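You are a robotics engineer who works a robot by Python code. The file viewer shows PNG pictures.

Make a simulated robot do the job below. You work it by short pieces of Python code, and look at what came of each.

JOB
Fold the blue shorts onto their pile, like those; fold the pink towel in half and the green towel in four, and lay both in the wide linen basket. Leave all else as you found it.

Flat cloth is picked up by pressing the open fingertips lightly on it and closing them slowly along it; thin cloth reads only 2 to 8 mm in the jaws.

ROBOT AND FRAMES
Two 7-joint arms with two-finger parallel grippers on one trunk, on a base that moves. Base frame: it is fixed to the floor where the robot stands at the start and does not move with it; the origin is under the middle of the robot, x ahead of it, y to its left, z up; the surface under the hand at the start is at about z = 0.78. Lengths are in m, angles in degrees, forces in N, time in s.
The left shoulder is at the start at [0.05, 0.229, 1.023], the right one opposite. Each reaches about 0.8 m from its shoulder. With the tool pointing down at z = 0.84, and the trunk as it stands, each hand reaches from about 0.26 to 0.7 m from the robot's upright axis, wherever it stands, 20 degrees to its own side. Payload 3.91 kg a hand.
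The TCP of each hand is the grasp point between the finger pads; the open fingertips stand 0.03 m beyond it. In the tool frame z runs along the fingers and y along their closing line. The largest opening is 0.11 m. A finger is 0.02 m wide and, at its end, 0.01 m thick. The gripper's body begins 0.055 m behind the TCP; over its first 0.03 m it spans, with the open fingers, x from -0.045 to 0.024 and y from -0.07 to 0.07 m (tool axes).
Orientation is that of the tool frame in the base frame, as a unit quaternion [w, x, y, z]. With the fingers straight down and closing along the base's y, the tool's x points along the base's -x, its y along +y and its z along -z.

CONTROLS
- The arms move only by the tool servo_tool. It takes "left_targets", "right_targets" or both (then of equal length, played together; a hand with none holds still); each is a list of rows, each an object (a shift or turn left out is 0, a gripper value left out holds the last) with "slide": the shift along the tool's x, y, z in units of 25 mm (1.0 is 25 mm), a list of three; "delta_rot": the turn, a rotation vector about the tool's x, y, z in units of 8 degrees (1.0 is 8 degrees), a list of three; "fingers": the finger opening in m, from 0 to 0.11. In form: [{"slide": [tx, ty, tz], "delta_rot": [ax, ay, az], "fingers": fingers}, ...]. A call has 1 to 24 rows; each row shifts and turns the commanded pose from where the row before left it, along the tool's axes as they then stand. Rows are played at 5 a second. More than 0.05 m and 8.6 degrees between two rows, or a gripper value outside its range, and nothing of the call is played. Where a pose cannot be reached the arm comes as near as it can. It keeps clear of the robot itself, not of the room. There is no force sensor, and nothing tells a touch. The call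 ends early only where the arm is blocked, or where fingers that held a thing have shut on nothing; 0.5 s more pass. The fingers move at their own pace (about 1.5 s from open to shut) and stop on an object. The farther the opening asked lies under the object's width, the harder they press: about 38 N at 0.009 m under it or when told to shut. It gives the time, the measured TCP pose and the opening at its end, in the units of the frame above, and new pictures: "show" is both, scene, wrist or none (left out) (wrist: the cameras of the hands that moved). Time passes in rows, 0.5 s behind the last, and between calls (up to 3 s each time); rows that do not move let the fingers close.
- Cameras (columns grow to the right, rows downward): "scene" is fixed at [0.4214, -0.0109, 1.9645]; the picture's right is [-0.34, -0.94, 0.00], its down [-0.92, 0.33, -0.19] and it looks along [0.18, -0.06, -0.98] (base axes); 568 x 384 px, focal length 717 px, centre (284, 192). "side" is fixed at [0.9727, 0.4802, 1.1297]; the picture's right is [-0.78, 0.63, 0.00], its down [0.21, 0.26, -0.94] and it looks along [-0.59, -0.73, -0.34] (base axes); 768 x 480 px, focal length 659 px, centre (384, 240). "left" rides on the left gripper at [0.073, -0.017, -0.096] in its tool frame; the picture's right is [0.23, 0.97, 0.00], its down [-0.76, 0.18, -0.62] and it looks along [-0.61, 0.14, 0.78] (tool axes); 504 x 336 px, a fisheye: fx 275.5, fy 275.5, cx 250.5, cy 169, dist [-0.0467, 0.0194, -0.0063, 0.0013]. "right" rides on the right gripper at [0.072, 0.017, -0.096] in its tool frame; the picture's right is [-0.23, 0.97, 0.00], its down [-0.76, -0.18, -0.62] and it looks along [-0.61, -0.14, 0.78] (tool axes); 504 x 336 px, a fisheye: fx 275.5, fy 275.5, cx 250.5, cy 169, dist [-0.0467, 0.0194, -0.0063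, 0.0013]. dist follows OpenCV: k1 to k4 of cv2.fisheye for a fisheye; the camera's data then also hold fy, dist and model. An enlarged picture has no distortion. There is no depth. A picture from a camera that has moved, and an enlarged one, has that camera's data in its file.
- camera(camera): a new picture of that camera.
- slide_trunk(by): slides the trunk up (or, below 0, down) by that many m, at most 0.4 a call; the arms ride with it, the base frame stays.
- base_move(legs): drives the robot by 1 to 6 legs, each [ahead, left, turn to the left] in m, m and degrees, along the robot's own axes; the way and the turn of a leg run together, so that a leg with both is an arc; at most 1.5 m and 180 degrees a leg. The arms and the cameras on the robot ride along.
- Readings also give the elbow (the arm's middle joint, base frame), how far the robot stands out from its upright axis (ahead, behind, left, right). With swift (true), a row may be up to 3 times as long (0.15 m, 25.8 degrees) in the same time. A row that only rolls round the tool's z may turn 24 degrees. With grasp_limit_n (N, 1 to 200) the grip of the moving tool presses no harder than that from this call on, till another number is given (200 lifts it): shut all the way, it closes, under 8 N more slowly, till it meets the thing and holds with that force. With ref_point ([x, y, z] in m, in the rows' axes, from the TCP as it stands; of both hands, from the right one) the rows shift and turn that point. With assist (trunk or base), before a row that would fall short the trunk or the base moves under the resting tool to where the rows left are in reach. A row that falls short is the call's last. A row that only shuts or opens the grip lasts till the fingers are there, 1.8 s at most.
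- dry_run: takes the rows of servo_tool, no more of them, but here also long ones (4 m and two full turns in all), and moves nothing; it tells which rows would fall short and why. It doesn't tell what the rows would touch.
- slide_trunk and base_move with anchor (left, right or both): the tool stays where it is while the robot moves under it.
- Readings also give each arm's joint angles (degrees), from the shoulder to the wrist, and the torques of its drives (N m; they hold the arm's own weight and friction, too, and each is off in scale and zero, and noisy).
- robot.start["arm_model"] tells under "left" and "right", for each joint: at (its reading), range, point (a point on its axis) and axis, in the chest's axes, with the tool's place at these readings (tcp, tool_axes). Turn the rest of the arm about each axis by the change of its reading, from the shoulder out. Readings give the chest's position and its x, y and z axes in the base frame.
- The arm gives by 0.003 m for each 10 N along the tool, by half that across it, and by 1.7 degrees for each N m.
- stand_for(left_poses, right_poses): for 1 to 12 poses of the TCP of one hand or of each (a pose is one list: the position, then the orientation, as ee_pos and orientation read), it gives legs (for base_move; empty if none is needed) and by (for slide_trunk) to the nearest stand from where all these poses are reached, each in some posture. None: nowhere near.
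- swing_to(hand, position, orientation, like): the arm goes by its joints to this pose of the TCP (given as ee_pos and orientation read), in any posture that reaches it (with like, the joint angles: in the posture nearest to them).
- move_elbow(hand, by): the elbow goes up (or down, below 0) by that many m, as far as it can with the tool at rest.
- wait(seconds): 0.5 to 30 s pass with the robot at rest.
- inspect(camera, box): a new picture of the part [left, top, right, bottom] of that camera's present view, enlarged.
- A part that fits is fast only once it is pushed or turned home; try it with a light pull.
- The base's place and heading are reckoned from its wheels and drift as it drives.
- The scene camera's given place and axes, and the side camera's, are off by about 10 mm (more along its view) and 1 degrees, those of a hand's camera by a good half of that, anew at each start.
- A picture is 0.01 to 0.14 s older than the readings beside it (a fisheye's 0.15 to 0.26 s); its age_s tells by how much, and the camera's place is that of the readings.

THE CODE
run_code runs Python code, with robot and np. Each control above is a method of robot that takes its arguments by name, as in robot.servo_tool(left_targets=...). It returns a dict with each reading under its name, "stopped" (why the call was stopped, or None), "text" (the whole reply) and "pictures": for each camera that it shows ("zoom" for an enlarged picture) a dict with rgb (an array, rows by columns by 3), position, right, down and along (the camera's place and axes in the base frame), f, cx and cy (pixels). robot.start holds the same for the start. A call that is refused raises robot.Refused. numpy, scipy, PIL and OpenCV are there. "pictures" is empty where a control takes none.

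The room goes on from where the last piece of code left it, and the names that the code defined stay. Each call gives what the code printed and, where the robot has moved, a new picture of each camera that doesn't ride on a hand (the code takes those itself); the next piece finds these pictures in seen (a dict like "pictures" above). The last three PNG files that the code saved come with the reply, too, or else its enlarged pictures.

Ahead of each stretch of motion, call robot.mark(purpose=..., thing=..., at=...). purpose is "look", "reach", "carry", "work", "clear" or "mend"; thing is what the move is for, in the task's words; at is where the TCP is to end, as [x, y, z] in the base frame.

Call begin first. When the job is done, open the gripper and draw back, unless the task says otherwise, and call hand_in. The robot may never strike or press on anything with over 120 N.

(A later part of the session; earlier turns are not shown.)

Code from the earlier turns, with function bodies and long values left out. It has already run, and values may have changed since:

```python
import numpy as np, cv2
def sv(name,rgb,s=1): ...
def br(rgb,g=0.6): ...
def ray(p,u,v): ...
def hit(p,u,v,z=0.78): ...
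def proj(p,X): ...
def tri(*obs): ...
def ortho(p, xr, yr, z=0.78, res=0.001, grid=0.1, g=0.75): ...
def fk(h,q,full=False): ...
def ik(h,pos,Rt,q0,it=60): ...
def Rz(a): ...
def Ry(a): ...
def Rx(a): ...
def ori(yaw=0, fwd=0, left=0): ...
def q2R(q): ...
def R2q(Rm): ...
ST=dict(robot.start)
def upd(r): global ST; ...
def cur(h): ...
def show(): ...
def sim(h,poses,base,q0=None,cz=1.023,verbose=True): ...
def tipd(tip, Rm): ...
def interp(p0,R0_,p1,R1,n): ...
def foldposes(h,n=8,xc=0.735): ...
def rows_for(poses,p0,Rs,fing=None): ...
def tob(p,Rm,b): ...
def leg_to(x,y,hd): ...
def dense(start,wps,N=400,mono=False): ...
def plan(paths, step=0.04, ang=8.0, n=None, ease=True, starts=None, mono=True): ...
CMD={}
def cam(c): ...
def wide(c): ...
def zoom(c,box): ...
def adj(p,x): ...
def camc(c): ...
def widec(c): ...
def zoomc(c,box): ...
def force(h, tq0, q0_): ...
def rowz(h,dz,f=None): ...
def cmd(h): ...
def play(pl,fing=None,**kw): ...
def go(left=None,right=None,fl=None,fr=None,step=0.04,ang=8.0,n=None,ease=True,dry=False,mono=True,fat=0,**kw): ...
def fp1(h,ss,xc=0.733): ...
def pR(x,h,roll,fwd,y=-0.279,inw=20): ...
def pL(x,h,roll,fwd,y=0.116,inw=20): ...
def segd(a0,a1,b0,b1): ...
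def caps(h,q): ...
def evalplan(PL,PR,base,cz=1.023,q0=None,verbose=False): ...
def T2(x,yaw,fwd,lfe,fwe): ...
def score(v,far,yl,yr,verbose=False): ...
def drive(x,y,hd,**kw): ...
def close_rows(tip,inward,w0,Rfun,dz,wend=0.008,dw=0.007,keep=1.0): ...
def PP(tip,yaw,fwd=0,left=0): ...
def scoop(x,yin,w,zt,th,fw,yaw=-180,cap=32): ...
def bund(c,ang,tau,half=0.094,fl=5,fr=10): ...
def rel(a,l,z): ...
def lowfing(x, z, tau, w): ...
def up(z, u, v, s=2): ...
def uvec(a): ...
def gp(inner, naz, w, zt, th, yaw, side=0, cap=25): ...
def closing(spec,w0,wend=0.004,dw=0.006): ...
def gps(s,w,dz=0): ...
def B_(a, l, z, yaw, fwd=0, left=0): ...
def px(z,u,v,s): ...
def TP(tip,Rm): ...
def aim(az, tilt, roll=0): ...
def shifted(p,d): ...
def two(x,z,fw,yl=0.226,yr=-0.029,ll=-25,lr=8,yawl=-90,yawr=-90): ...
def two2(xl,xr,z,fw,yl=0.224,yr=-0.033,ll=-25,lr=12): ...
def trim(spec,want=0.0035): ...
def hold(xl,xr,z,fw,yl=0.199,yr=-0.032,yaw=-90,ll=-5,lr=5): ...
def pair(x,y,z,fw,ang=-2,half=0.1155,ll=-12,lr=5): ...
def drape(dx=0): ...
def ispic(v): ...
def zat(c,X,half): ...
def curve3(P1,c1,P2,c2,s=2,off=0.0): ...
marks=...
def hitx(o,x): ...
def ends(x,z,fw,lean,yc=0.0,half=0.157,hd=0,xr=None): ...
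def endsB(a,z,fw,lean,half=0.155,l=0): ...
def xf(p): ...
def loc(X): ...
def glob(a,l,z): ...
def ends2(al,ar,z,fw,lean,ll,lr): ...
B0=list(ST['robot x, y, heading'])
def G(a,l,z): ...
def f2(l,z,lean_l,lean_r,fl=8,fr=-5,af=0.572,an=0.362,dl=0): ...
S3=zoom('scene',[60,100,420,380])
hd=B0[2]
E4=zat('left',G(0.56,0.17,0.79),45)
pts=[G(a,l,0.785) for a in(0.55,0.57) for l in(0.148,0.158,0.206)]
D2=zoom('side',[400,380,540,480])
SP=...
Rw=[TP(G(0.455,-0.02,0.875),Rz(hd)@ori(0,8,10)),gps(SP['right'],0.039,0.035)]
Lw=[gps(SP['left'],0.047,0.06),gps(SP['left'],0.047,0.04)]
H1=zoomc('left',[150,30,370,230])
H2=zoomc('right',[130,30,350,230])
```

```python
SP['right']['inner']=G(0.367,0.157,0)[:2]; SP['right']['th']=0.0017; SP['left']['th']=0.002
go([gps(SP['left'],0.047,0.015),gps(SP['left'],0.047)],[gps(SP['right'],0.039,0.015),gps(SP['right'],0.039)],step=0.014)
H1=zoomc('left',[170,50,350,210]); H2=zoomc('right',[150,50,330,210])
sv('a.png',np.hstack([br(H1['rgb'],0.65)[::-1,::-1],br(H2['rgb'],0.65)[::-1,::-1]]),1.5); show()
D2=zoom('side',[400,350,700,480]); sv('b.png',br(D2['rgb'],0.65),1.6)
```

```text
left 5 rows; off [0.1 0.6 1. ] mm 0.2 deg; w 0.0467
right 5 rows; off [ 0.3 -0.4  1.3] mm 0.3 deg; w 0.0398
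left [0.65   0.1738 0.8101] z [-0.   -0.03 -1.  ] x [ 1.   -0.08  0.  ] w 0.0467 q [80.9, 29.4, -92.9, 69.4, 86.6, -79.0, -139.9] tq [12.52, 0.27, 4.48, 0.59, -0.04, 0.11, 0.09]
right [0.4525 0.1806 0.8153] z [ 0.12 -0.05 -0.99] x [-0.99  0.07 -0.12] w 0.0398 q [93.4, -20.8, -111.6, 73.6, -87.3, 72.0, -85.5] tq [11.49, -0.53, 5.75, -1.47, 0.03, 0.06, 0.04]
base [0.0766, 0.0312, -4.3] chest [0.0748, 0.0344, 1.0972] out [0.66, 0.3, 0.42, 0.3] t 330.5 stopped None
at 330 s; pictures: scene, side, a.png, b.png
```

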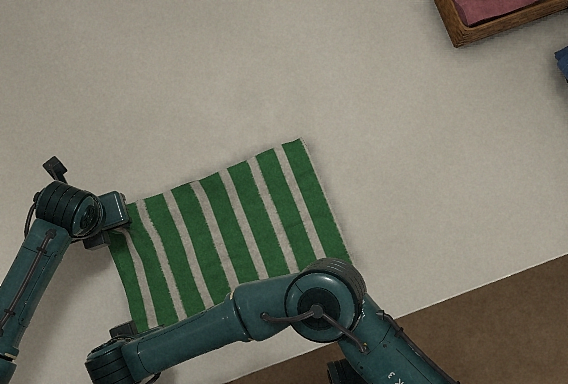

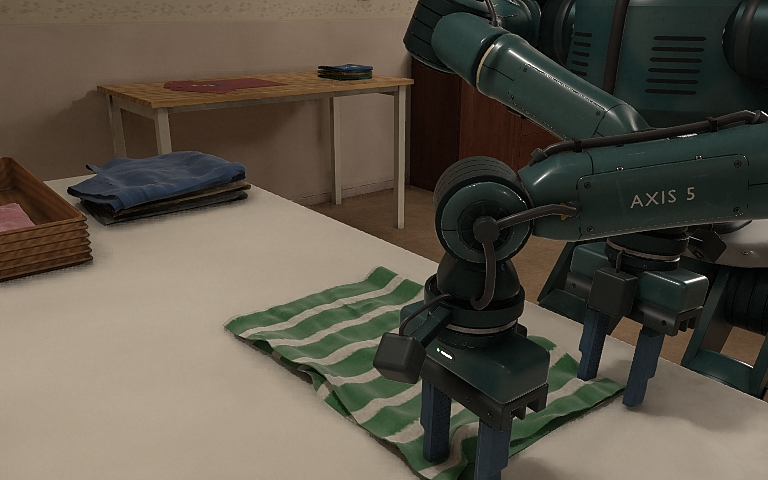

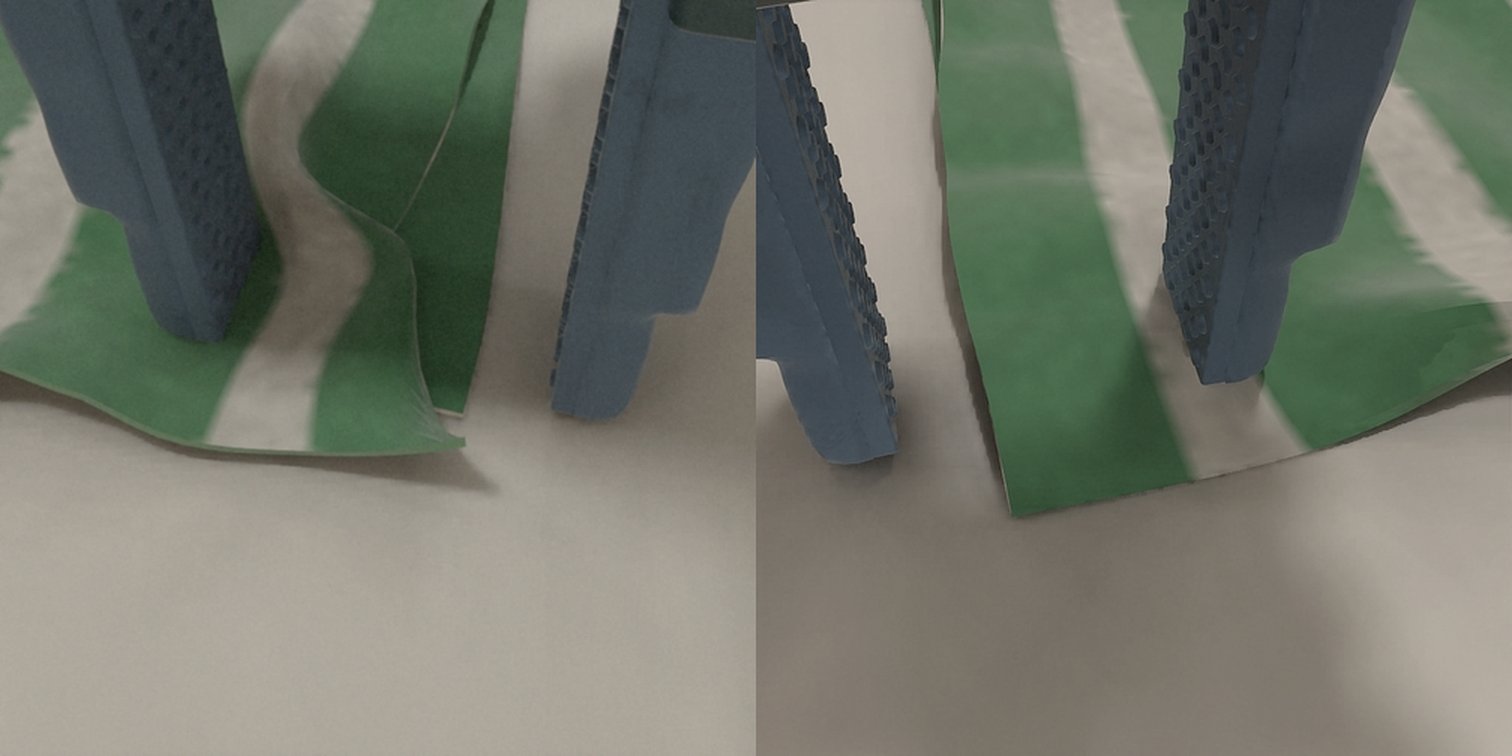

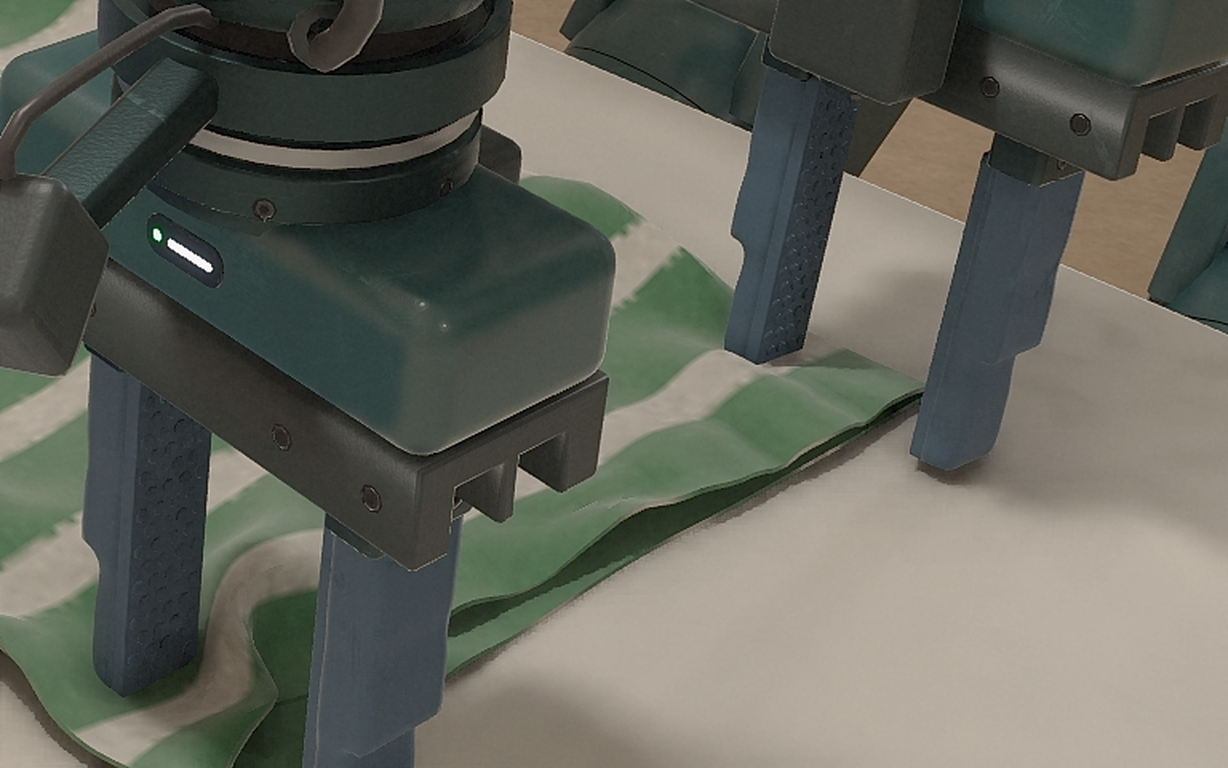

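```python
SP['left'].update(zt=0.7748,th=0.0024); SP['right'].update(zt=0.779,th=0.0025)
wsL=[0.047,0.047,0.043,0.038,0.033,0.028,0.023,0.018,0.013,0.009,0,0,0]; wsR=[0.039,0.039,0.039,0.036,0.032,0.027,0.022,0.017,0.013,0.009,0,0,0]
SP['left']['cap']=10;SP['right']['cap']=10
play({'left':[gps(SP['left'],max(w,0.005)) for w in wsL],'right':[gps(SP['right'],max(w,0.005)) for w in wsR]},{'left':wsL,'right':wsR})
H1=zoomc('left',[190,60,330,190]); H2=zoomc('right',[170,60,310,190])
sv('a.png',np.hstack([br(H1['rgb'],0.6)[::-1,::-1],br(H2['rgb'],0.6)[::-1,::-1]]),1.5); show()
D2=zoom('side',[400,350,700,480]); sv('b.png',br(D2['rgb'],0.65),1.6)
```

```text
left 13 rows; off [0.3 0.7 4. ] mm 0.2 deg; w 0.0037
right 13 rows; off [0.1 0.9 4.5] mm 0.5 deg; w 0.003
left [0.6489 0.157  0.81  ] z [-0.01 -0.17 -0.98] x [ 1.   -0.07  0.  ] w 0.0037 q [79.3, 30.3, -90.8, 69.1, 91.4, -74.6, -142.5] tq [10.99, -0.26, 3.7, 0.34, 0.04, 0.46, 0.06]
right [0.4514 0.169  0.8157] z [ 0.11 -0.17 -0.98] x [-0.99  0.06 -0.12] w 0.003 q [91.5, -22.8, -110.7, 70.0, -88.1, 80.4, -87.4] tq [8.78, -0.24, 2.93, -0.17, 0.39, 0.54, 0.06]
base [0.0766, 0.0312, -4.3] chest [0.074, 0.0344, 1.0974] out [0.66, 0.3, 0.43, 0.3] t 333.1 stopped None
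at 333 s; pictures: scene, side, a.png, b.png
```

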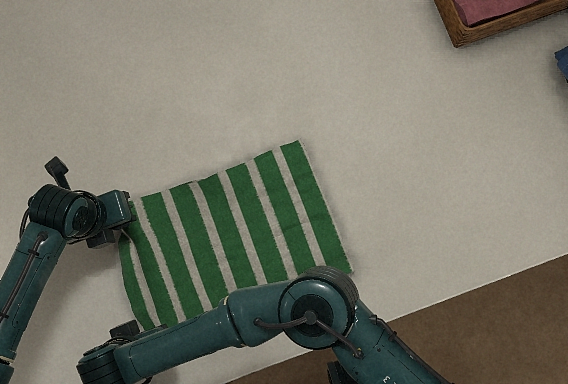

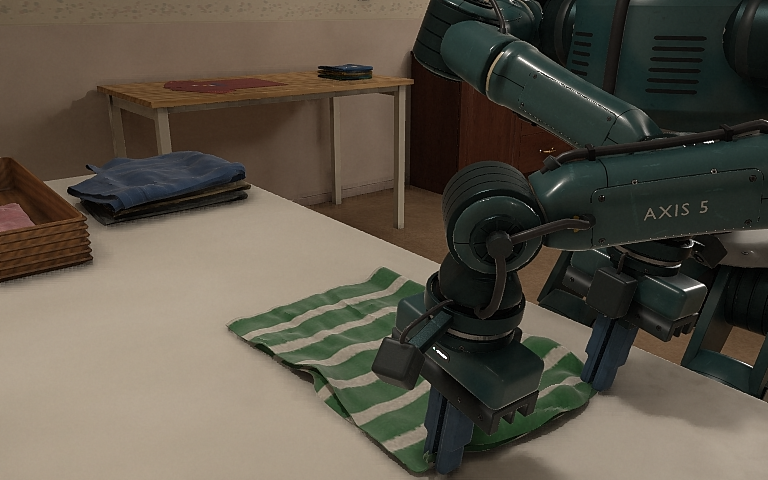

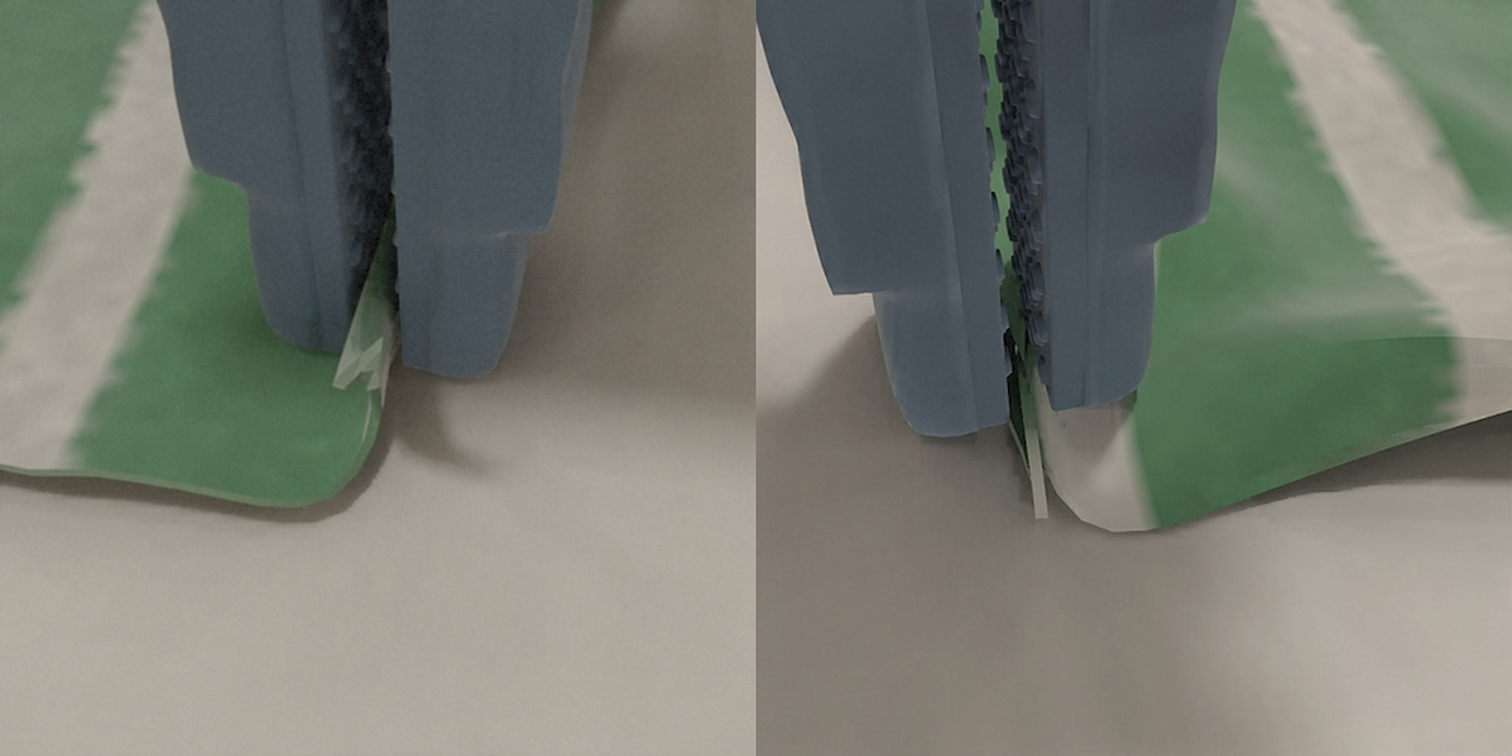

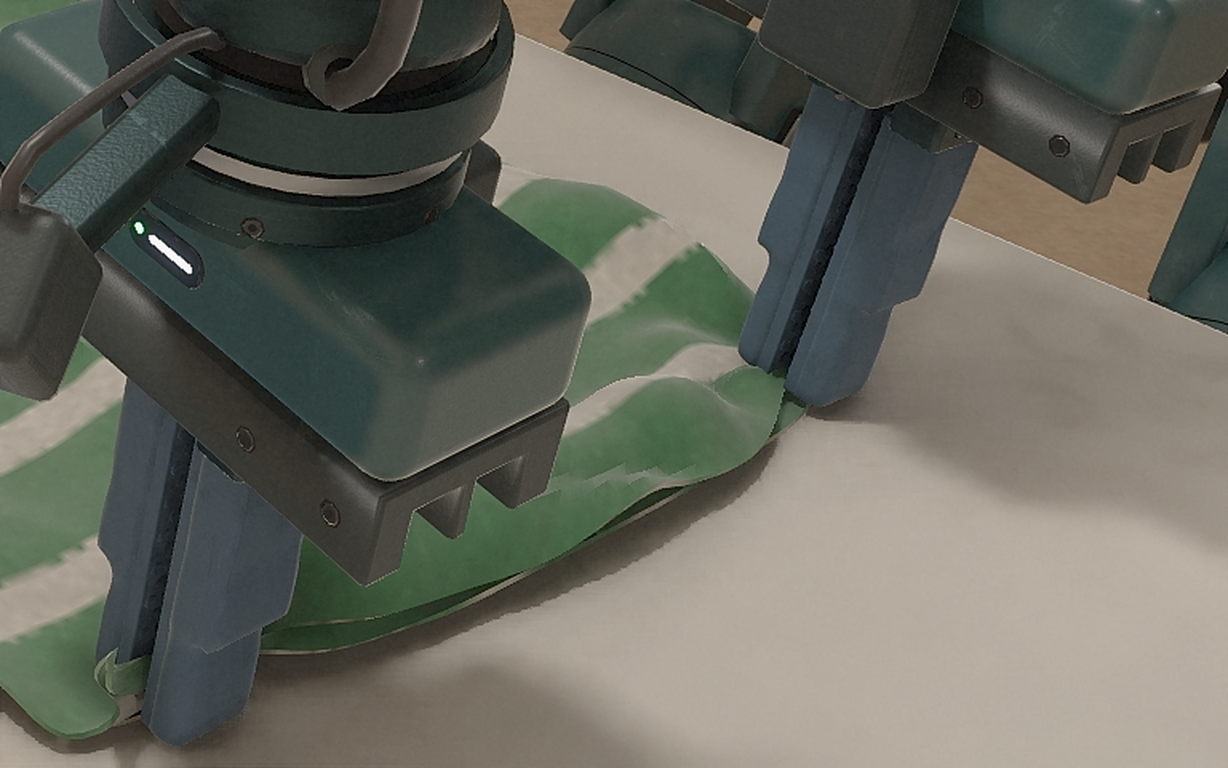

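```python
def f3(ll,lr,z,lean_l,lean_r,fl=2,fr=7,al=0.561,ar=0.367):
    return TP(G(al,ll,z),Rz(B0[2])@ori(-180,fl,lean_l)),TP(G(ar,lr,z),Rz(B0[2])@ori(0,fr,lean_r))
W=[f3(0.150,0.148,0.80,-7,-6,al=0.562,ar=0.366),f3(0.11,0.108,0.85,-2,0,al=0.564,ar=0.365),f3(0.063,0.058,0.897,3,5,al=0.565,ar=0.364)]
PL=[w[0] for w in W];PR=[w[1] for w in W]
if go(PL,PR,dry=True):
    robot.mark(purpose='work',thing='green towel',at=G(0.46,-0.14,0.82).round(3).tolist())
    go(PL,PR,step=0.02,mono=False)
    if min(ST['left_width'],ST['right_width'])>0.002:
        r=upd(robot.base_move(legs=[[0,-0.095,0]])); CMD.clear(); print(r['stopped'])
    show()
    S3=zoom('scene',[60,100,420,380]); sv('a.png',br(S3['rgb'],0.8),2.2)
    D1=zoom('side',[200,200,640,480]); sv('b.png',br(D1['rgb'],0.7),1.6)
    A=widec('left');Bw=widec('right')
    sv('c.png',np.hstack([br(A['rgb'],0.7)[::-1,::-1],br(Bw['rgb'],0.7)[::-1,::-1]]),1.5)
```

```text
6 rows: every row is in reach
left 10 rows; off [-0.2  1.1 -0. ] mm 0.3 deg; w 0.0035
right 10 rows; off [ 0.6 -1.1  0.3] mm 0.3 deg; w 0.0022
None
left [ 0.6365 -0.0461  0.9266] z [ 0.04  0.05 -1.  ] x [ 1.   -0.08  0.04] w 0.0035 q [92.5, 11.3, -91.4, 63.3, 88.9, -91.3, -128.5] tq [14.12, 0.14, 4.81, -0.15, -0.08, -0.04, 0.03]
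right [ 0.4336 -0.0384  0.9267] z [ 0.13  0.08 -0.99] x [-0.99  0.08 -0.12] w 0.002 q [103.5, 9.6, -100.0, 108.1, -87.6, 74.7, -81.5] tq [13.28, -0.14, 7.57, -1.82, -0.07, -0.03, 0.04]
base [0.069, -0.0608, -3.9] chest [0.0683, -0.063, 1.1008] out [0.66, 0.3, 0.33, 0.32] t 337.5 stopped None
at 338 s; pictures: scene, side, a.png, b.png, c.png
```

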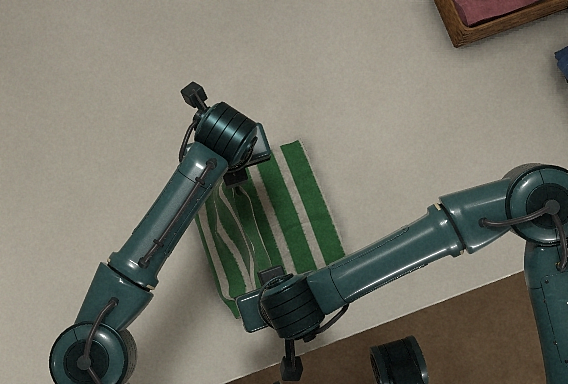

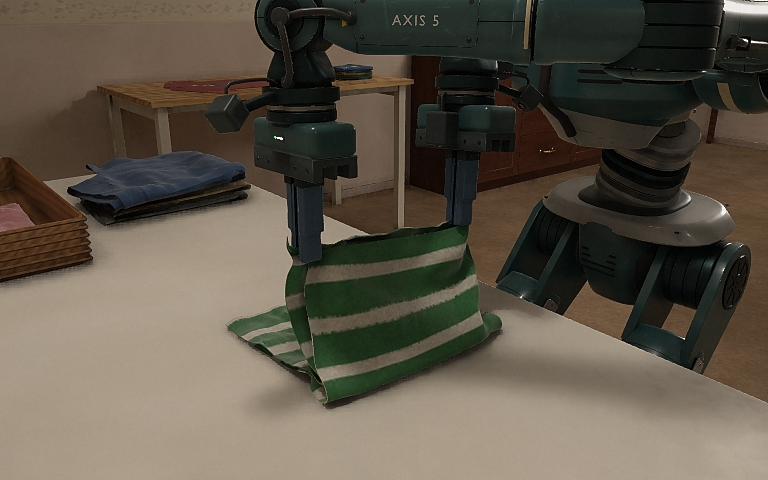

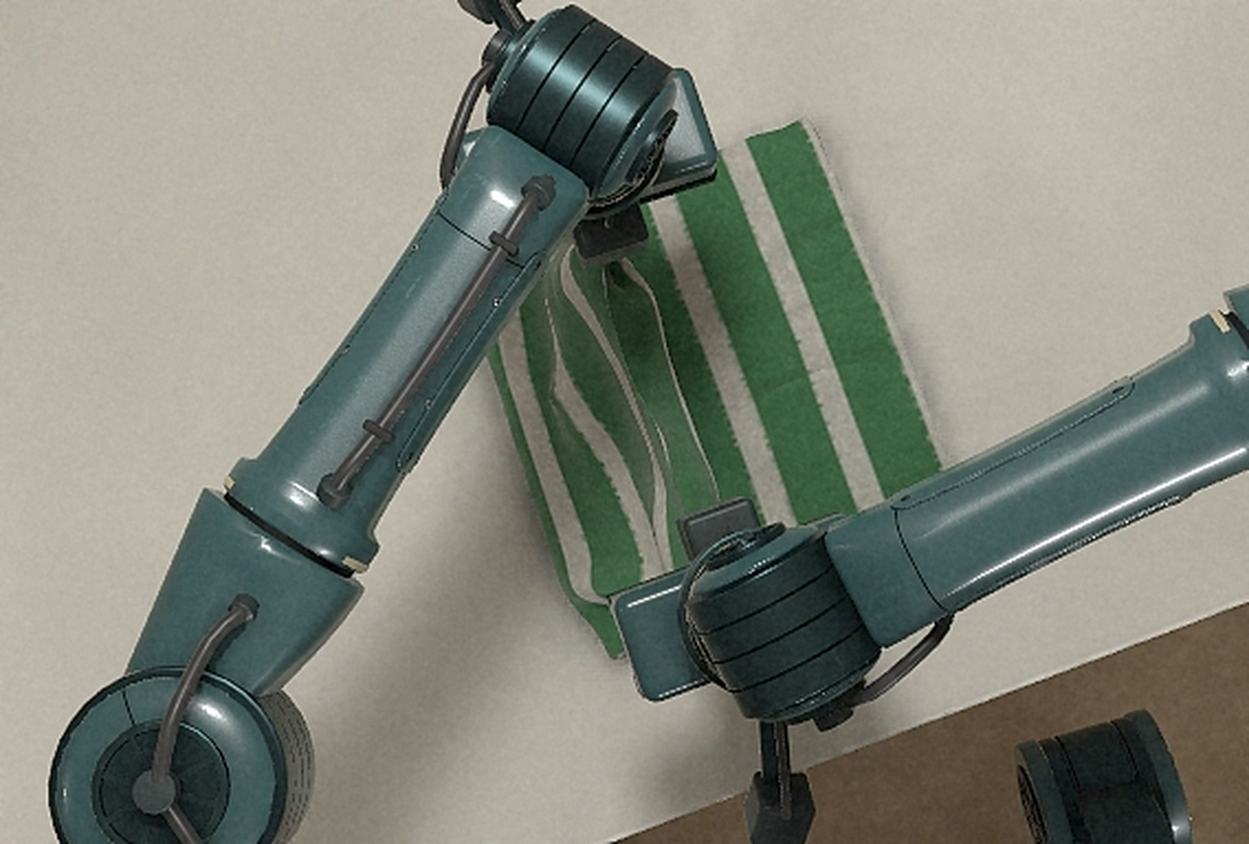

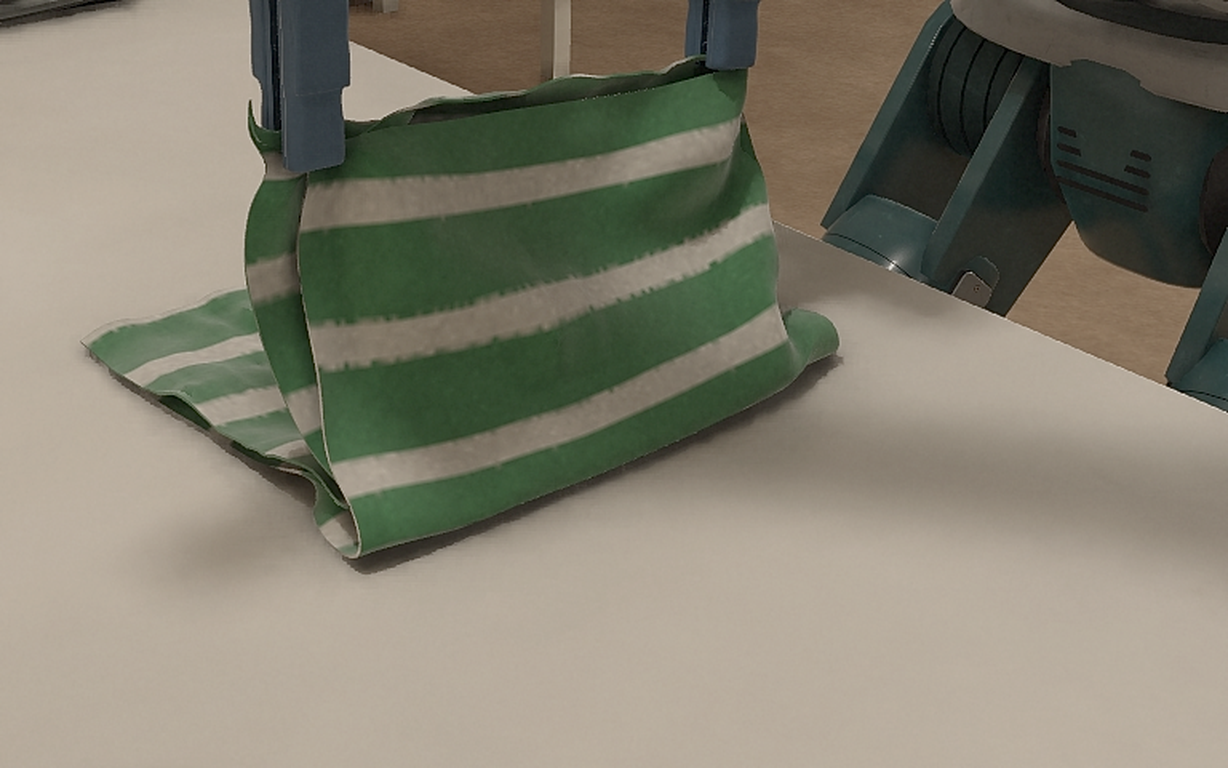

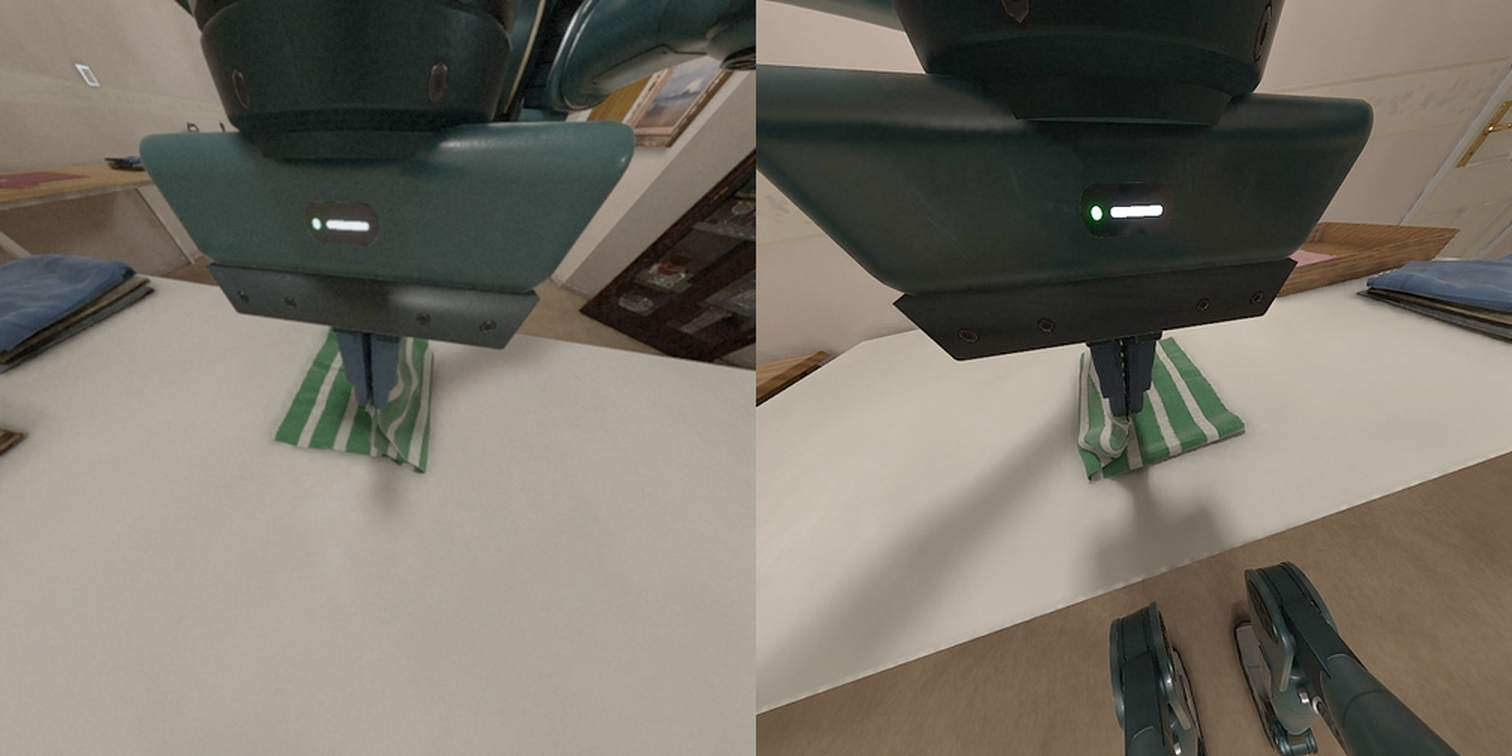

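```python
def L0(X): return (Rz(-B0[2])@(np.array(X)-[B0[0],B0[1],0])).round(4)
cf=L0(hit(*up(A,276,437,1.5),z=0.786)); cn=L0(hit(*up(Bw,1243-756,431,1.5),z=0.787)); print(cf,cn,'scene far',L0(hit(*px(xf(S3),806,119,2.2),z=0.786)))
print('fold far',L0(hit(*up(A,426,472,1.5),z=0.783)),'fold near',L0(hit(*up(Bw,1092-756,481,1.5),z=0.785)))
print(L0(cur('left')[0]+0.03*cur('left')[1][:,2]),L0(cur('right')[0]+0.03*cur('right')[1][:,2]))
W=[f3(-0.075,-0.08,0.868,10,14,6,8,0.568,0.364),f3(-0.118,-0.123,0.83,18,24,8,8,0.57,0.364),f3(-0.14,-0.146,0.812,22,28,8,8,0.57,0.364)]
PL=[w[0] for w in W];PR=[w[1] for w in W]
print(evalplan(PL,PR,ST['robot x, y, heading'],cz=1.098,verbose=True)); go(PL,PR,dry=True)
```

```text
[ 0.5934 -0.1562  0.786 ] [ 0.3617 -0.1788  0.787 ] scene far [ 0.6003 -0.1703  0.786 ]
fold far [0.5897 0.0424 0.783 ] fold near [0.3538 0.0187 0.785 ]
[ 0.5653 -0.0335  0.8967] [ 0.365 -0.04   0.897]
left [ 0.634 -0.091  0.897] [  92.    0.  -96.   56.   84.  -90. -124.] 0.0 0.0
right [ 0.429 -0.083  0.897] [  96.   25. -100.  120.  -99.   68.  -82.] 0.0 0.0
left [ 0.631 -0.138  0.858] [  87.  -16. -100.   37.   78.  -91. -127.] 0.0 0.0
right [ 0.425 -0.131  0.857] [  87.   41. -101.  126. -108.   57.  -90.] 0.0 0.0
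left [ 0.63  -0.162  0.84 ] [  82.  -21.  -98.   15.   71.  -92. -135.] 0.086 8.0
right [ 0.424 -0.155  0.838] [  81.   48. -100.  127. -110.   52.  -97.] 0.0 0.0
(np.float64(0.103), np.float64(0.059), np.float64(0.127), 2)
6 rows: left hand would fall short: row 6 (row 6: joint 2 at its end (1 is at the shoulder); short by 0.009 m and 1.0 degrees; no clear posture reaches the last pose from here; it does with the base 0.0 m ahead and -0.1 to the left; it does with the tool turned by [-22.0, -18.0, -11.0] degrees about the base axes; with assist the robot looks for a place from which the rows are in reach)
at 338 s; pictures: scene, side
```

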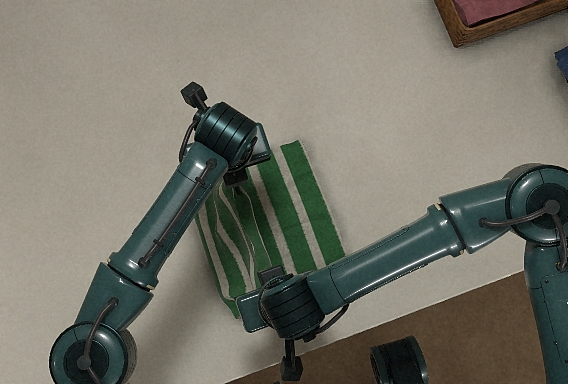

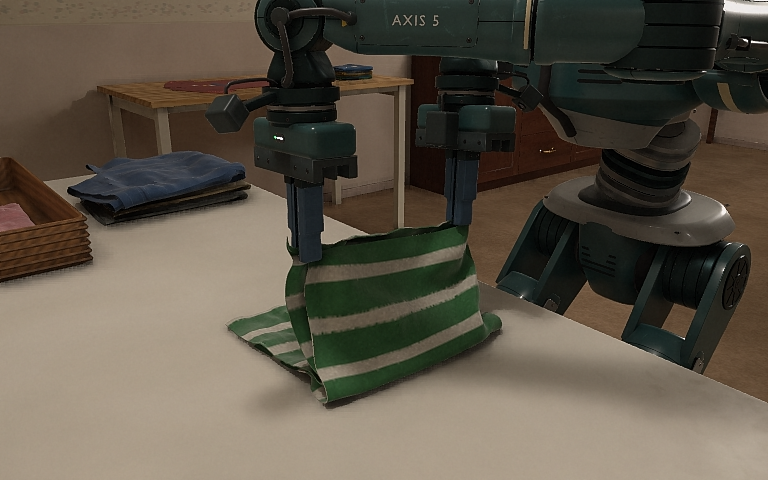

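```python
W=[f3(-0.072,-0.082,0.868,7,13,8,10,0.570,0.366),f3(-0.112,-0.128,0.833,11,23,13,12,0.572,0.367),f3(-0.132,-0.15,0.814,13,27,14,12,0.573,0.368)]
PL=[w[0] for w in W];PR=[w[1] for w in W]
e=evalplan(PL,PR,ST['robot x, y, heading'],cz=1.098,verbose=True); print(e)
if go(PL,PR,dry=True) and e[1]>0.03:
    go(PL,PR,step=0.02,mono=False); show()
    S3=zoom('scene',[120,100,420,340]); sv('a.png',br(S3['rgb'],0.8),2.0)
    D1=zoom('side',[190,220,520,440]); sv('b.png',br(D1['rgb'],0.7),1.6)
    H1=zoomc('left',[120,10,400,230]); H2=zoomc('right',[100,10,380,230])
    sv('c.png',np.hstack([br(H1['rgb'],0.7)[::-1,::-1],br(H2['rgb'],0.7)[::-1,::-1]]),1.5)
```

```text
left [ 0.635 -0.087  0.897] [  91.    4.  -95.   61.   83.  -88. -123.] 0.0 0.0
right [ 0.43  -0.084  0.897] [  97.   24. -101.  121. -101.   69.  -80.] 0.0 0.0
left [ 0.631 -0.129  0.862] [  88.   -5.  -99.   55.   76.  -85. -119.] 0.0 0.0
right [ 0.426 -0.135  0.86 ] [  88.   41. -103.  129. -113.   57.  -86.] 0.0 0.0
left [ 0.63  -0.15   0.842] [  85.  -11.  -99.   47.   73.  -85. -119.] 0.0 0.0
right [ 0.425 -0.159  0.84 ] [  82.   49. -101.  129. -116.   52.  -93.] 0.0 0.0
(np.float64(0.0), np.float64(0.079), np.float64(0.122), 12)
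6 rows: every row is in reach
left 10 rows; off [-0.  -0.3 -0. ] mm 0.3 deg; w 0.0035
right 10 rows; off [-0.2 -0.4 -0.3] mm 0.3 deg; w 0.002
left [ 0.6304 -0.1498  0.8423] z [ 0.26  0.2  -0.95] x [ 0.97 -0.1   0.24] w 0.0035 q [85.3, -10.3, -100.0, 48.2, 73.9, -84.1, -119.0] tq [14.54, -0.35, 3.83, -0.3, -0.47, 0.02, 0.11]
right [ 0.4251 -0.1594  0.8398] z [ 0.23  0.43 -0.87] x [-0.97  0.12 -0.2 ] w 0.002 q [89.4, 46.3, -110.4, 129.0, -116.6, 46.9, -88.6] tq [10.87, -1.27, 6.68, 1.16, 0.03, -0.38, 0.16]
base [0.069, -0.0611, -3.9] chest [0.0683, -0.0633, 1.1008] out [0.63, 0.3, 0.3, 0.51] t 340.1 stopped None
at 340 s; pictures: scene, side, a.png, b.png, c.png
```

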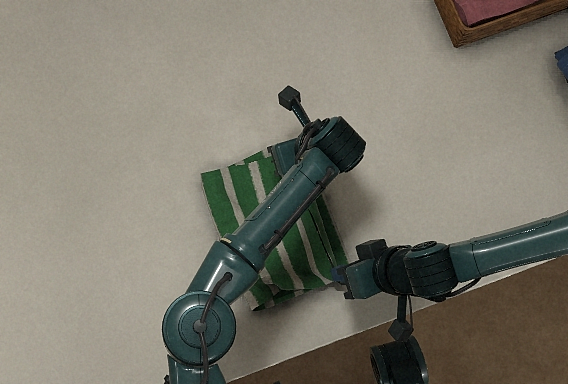

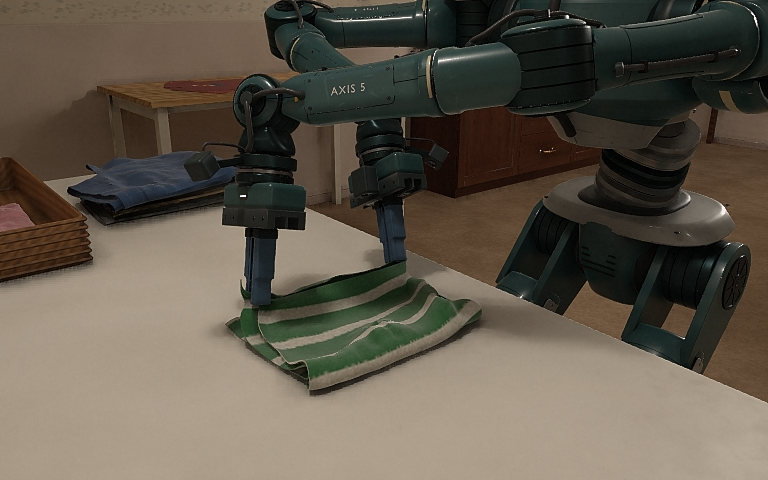

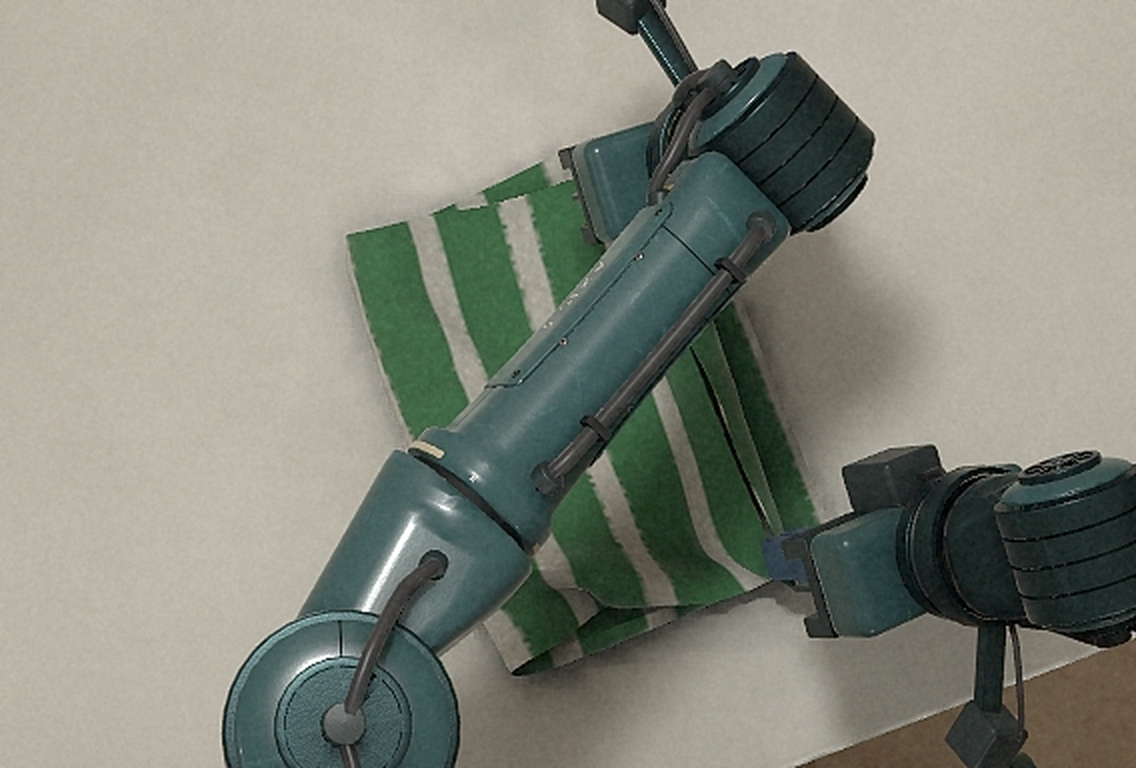

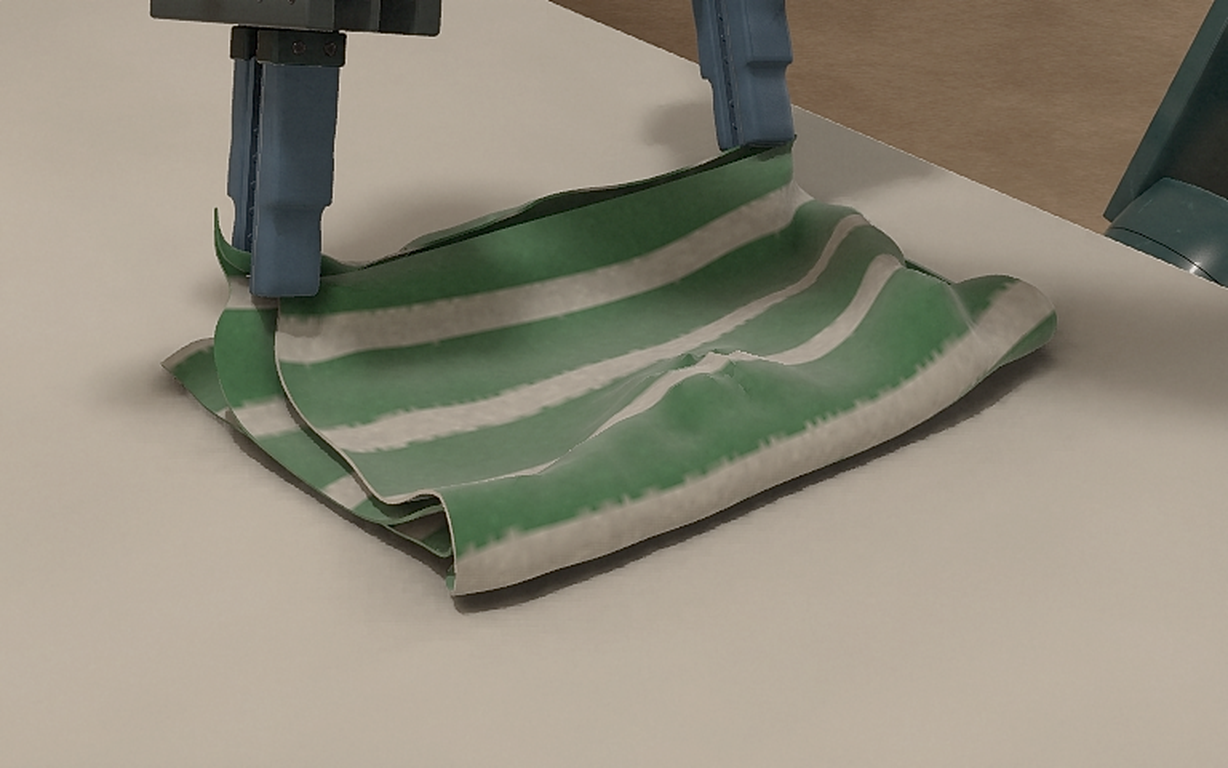

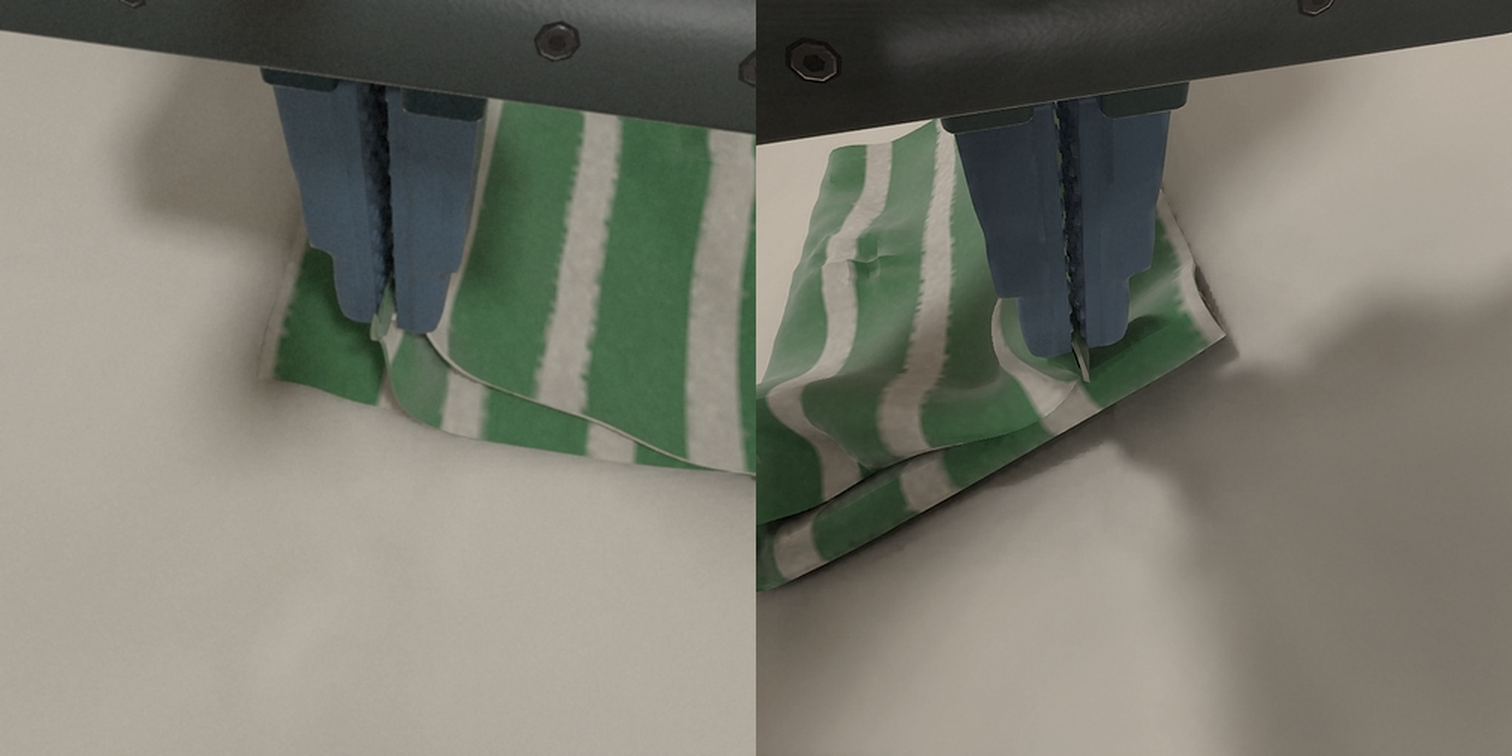

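```python
W=[f3(-0.142,-0.160,0.808,12,28,14,12,0.573,0.367),f3(-0.148,-0.165,0.801,12,28,14,12,0.574,0.366)]
PL=[w[0] for w in W];PR=[w[1] for w in W]
W2=[f3(-0.168,-0.185,0.803,8,28,14,12,0.574,0.366),f3(-0.184,-0.20,0.812,3,25,14,12,0.572,0.366),f3(-0.165,-0.205,0.875,-5,15,14,10,0.55,0.366)]
print(evalplan(PL+[w[0] for w in W2],PR+[w[1] for w in W2],ST['robot x, y, heading'],cz=1.098))
if go(PL+[w[0] for w in W2],PR+[w[1] for w in W2],dry=True,step=0.015):
    go(PL,PR,step=0.008,mono=False)
    robot.mark(purpose='clear',thing='green towel',at=W2[-1][1][0].round(3).tolist())
    l0,r0=cmd('left'),cmd('right')
    play({'left':[l0,l0,l0],'right':[r0,r0,r0]},{'left':[0.016,0.02,0.02],'right':[0.016,0.02,0.02]})
    go([w[0] for w in W2],[w[1] for w in W2],step=0.016,mono=False); show()
    S3=zoom('scene',[120,100,420,340]); sv('a.png',br(S3['rgb'],0.8),2.0)
    D1=zoom('side',[190,220,520,440]); sv('b.png',br(D1['rgb'],0.7),1.6)
    H1=zoomc('left',[80,10,360,230]); H2=zoomc('right',[140,10,420,230])
    sv('c.png',np.hstack([br(H1['rgb'],0.7)[::-1,::-1],br(H2['rgb'],0.7)[::-1,::-1]]),1.5)
```

```text
(np.float64(0.0), np.float64(0.078), np.float64(0.127), 8)
11 rows: every row is in reach
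left 5 rows; off [ 0.1 -0.5  0. ] mm 0.3 deg; w 0.0035
right 5 rows; off [ 0.7 -0.6  0.1] mm 0.4 deg; w 0.002
left 3 rows; off [ 0.6 -0.8  0. ] mm 0.3 deg; w 0.0205
right 3 rows; off [ 0.2 -0.5  0.2] mm 0.4 deg; w 0.02
left 9 rows; off [ 0.4 -0.5 -0.4] mm 0.3 deg; w 0.0205
right 9 rows; off [-0.6 -0.   0.2] mm 0.2 deg; w 0.02
left [ 0.606  -0.1719  0.9036] z [ 0.23 -0.1  -0.97] x [ 0.97 -0.06  0.24] w 0.0205 q [89.0, 0.7, -91.2, 67.1, 78.5, -78.5, -112.3] tq [13.42, -0.25, 5.06, -0.19, -0.16, -0.01, 0.02]
right [ 0.4199 -0.208   0.9037] z [ 0.19  0.24 -0.95] x [-0.98  0.09 -0.17] w 0.02 q [103.8, 50.0, -108.7, 132.0, -97.2, 62.0, -96.4] tq [10.79, -1.72, 6.92, -1.22, -0.12, -0.25, 0.08]
base [0.069, -0.0611, -3.9] chest [0.0683, -0.0634, 1.1009] out [0.61, 0.3, 0.3, 0.52] t 344.9 stopped None
at 345 s; pictures: scene, side, a.png, b.png, c.png
```

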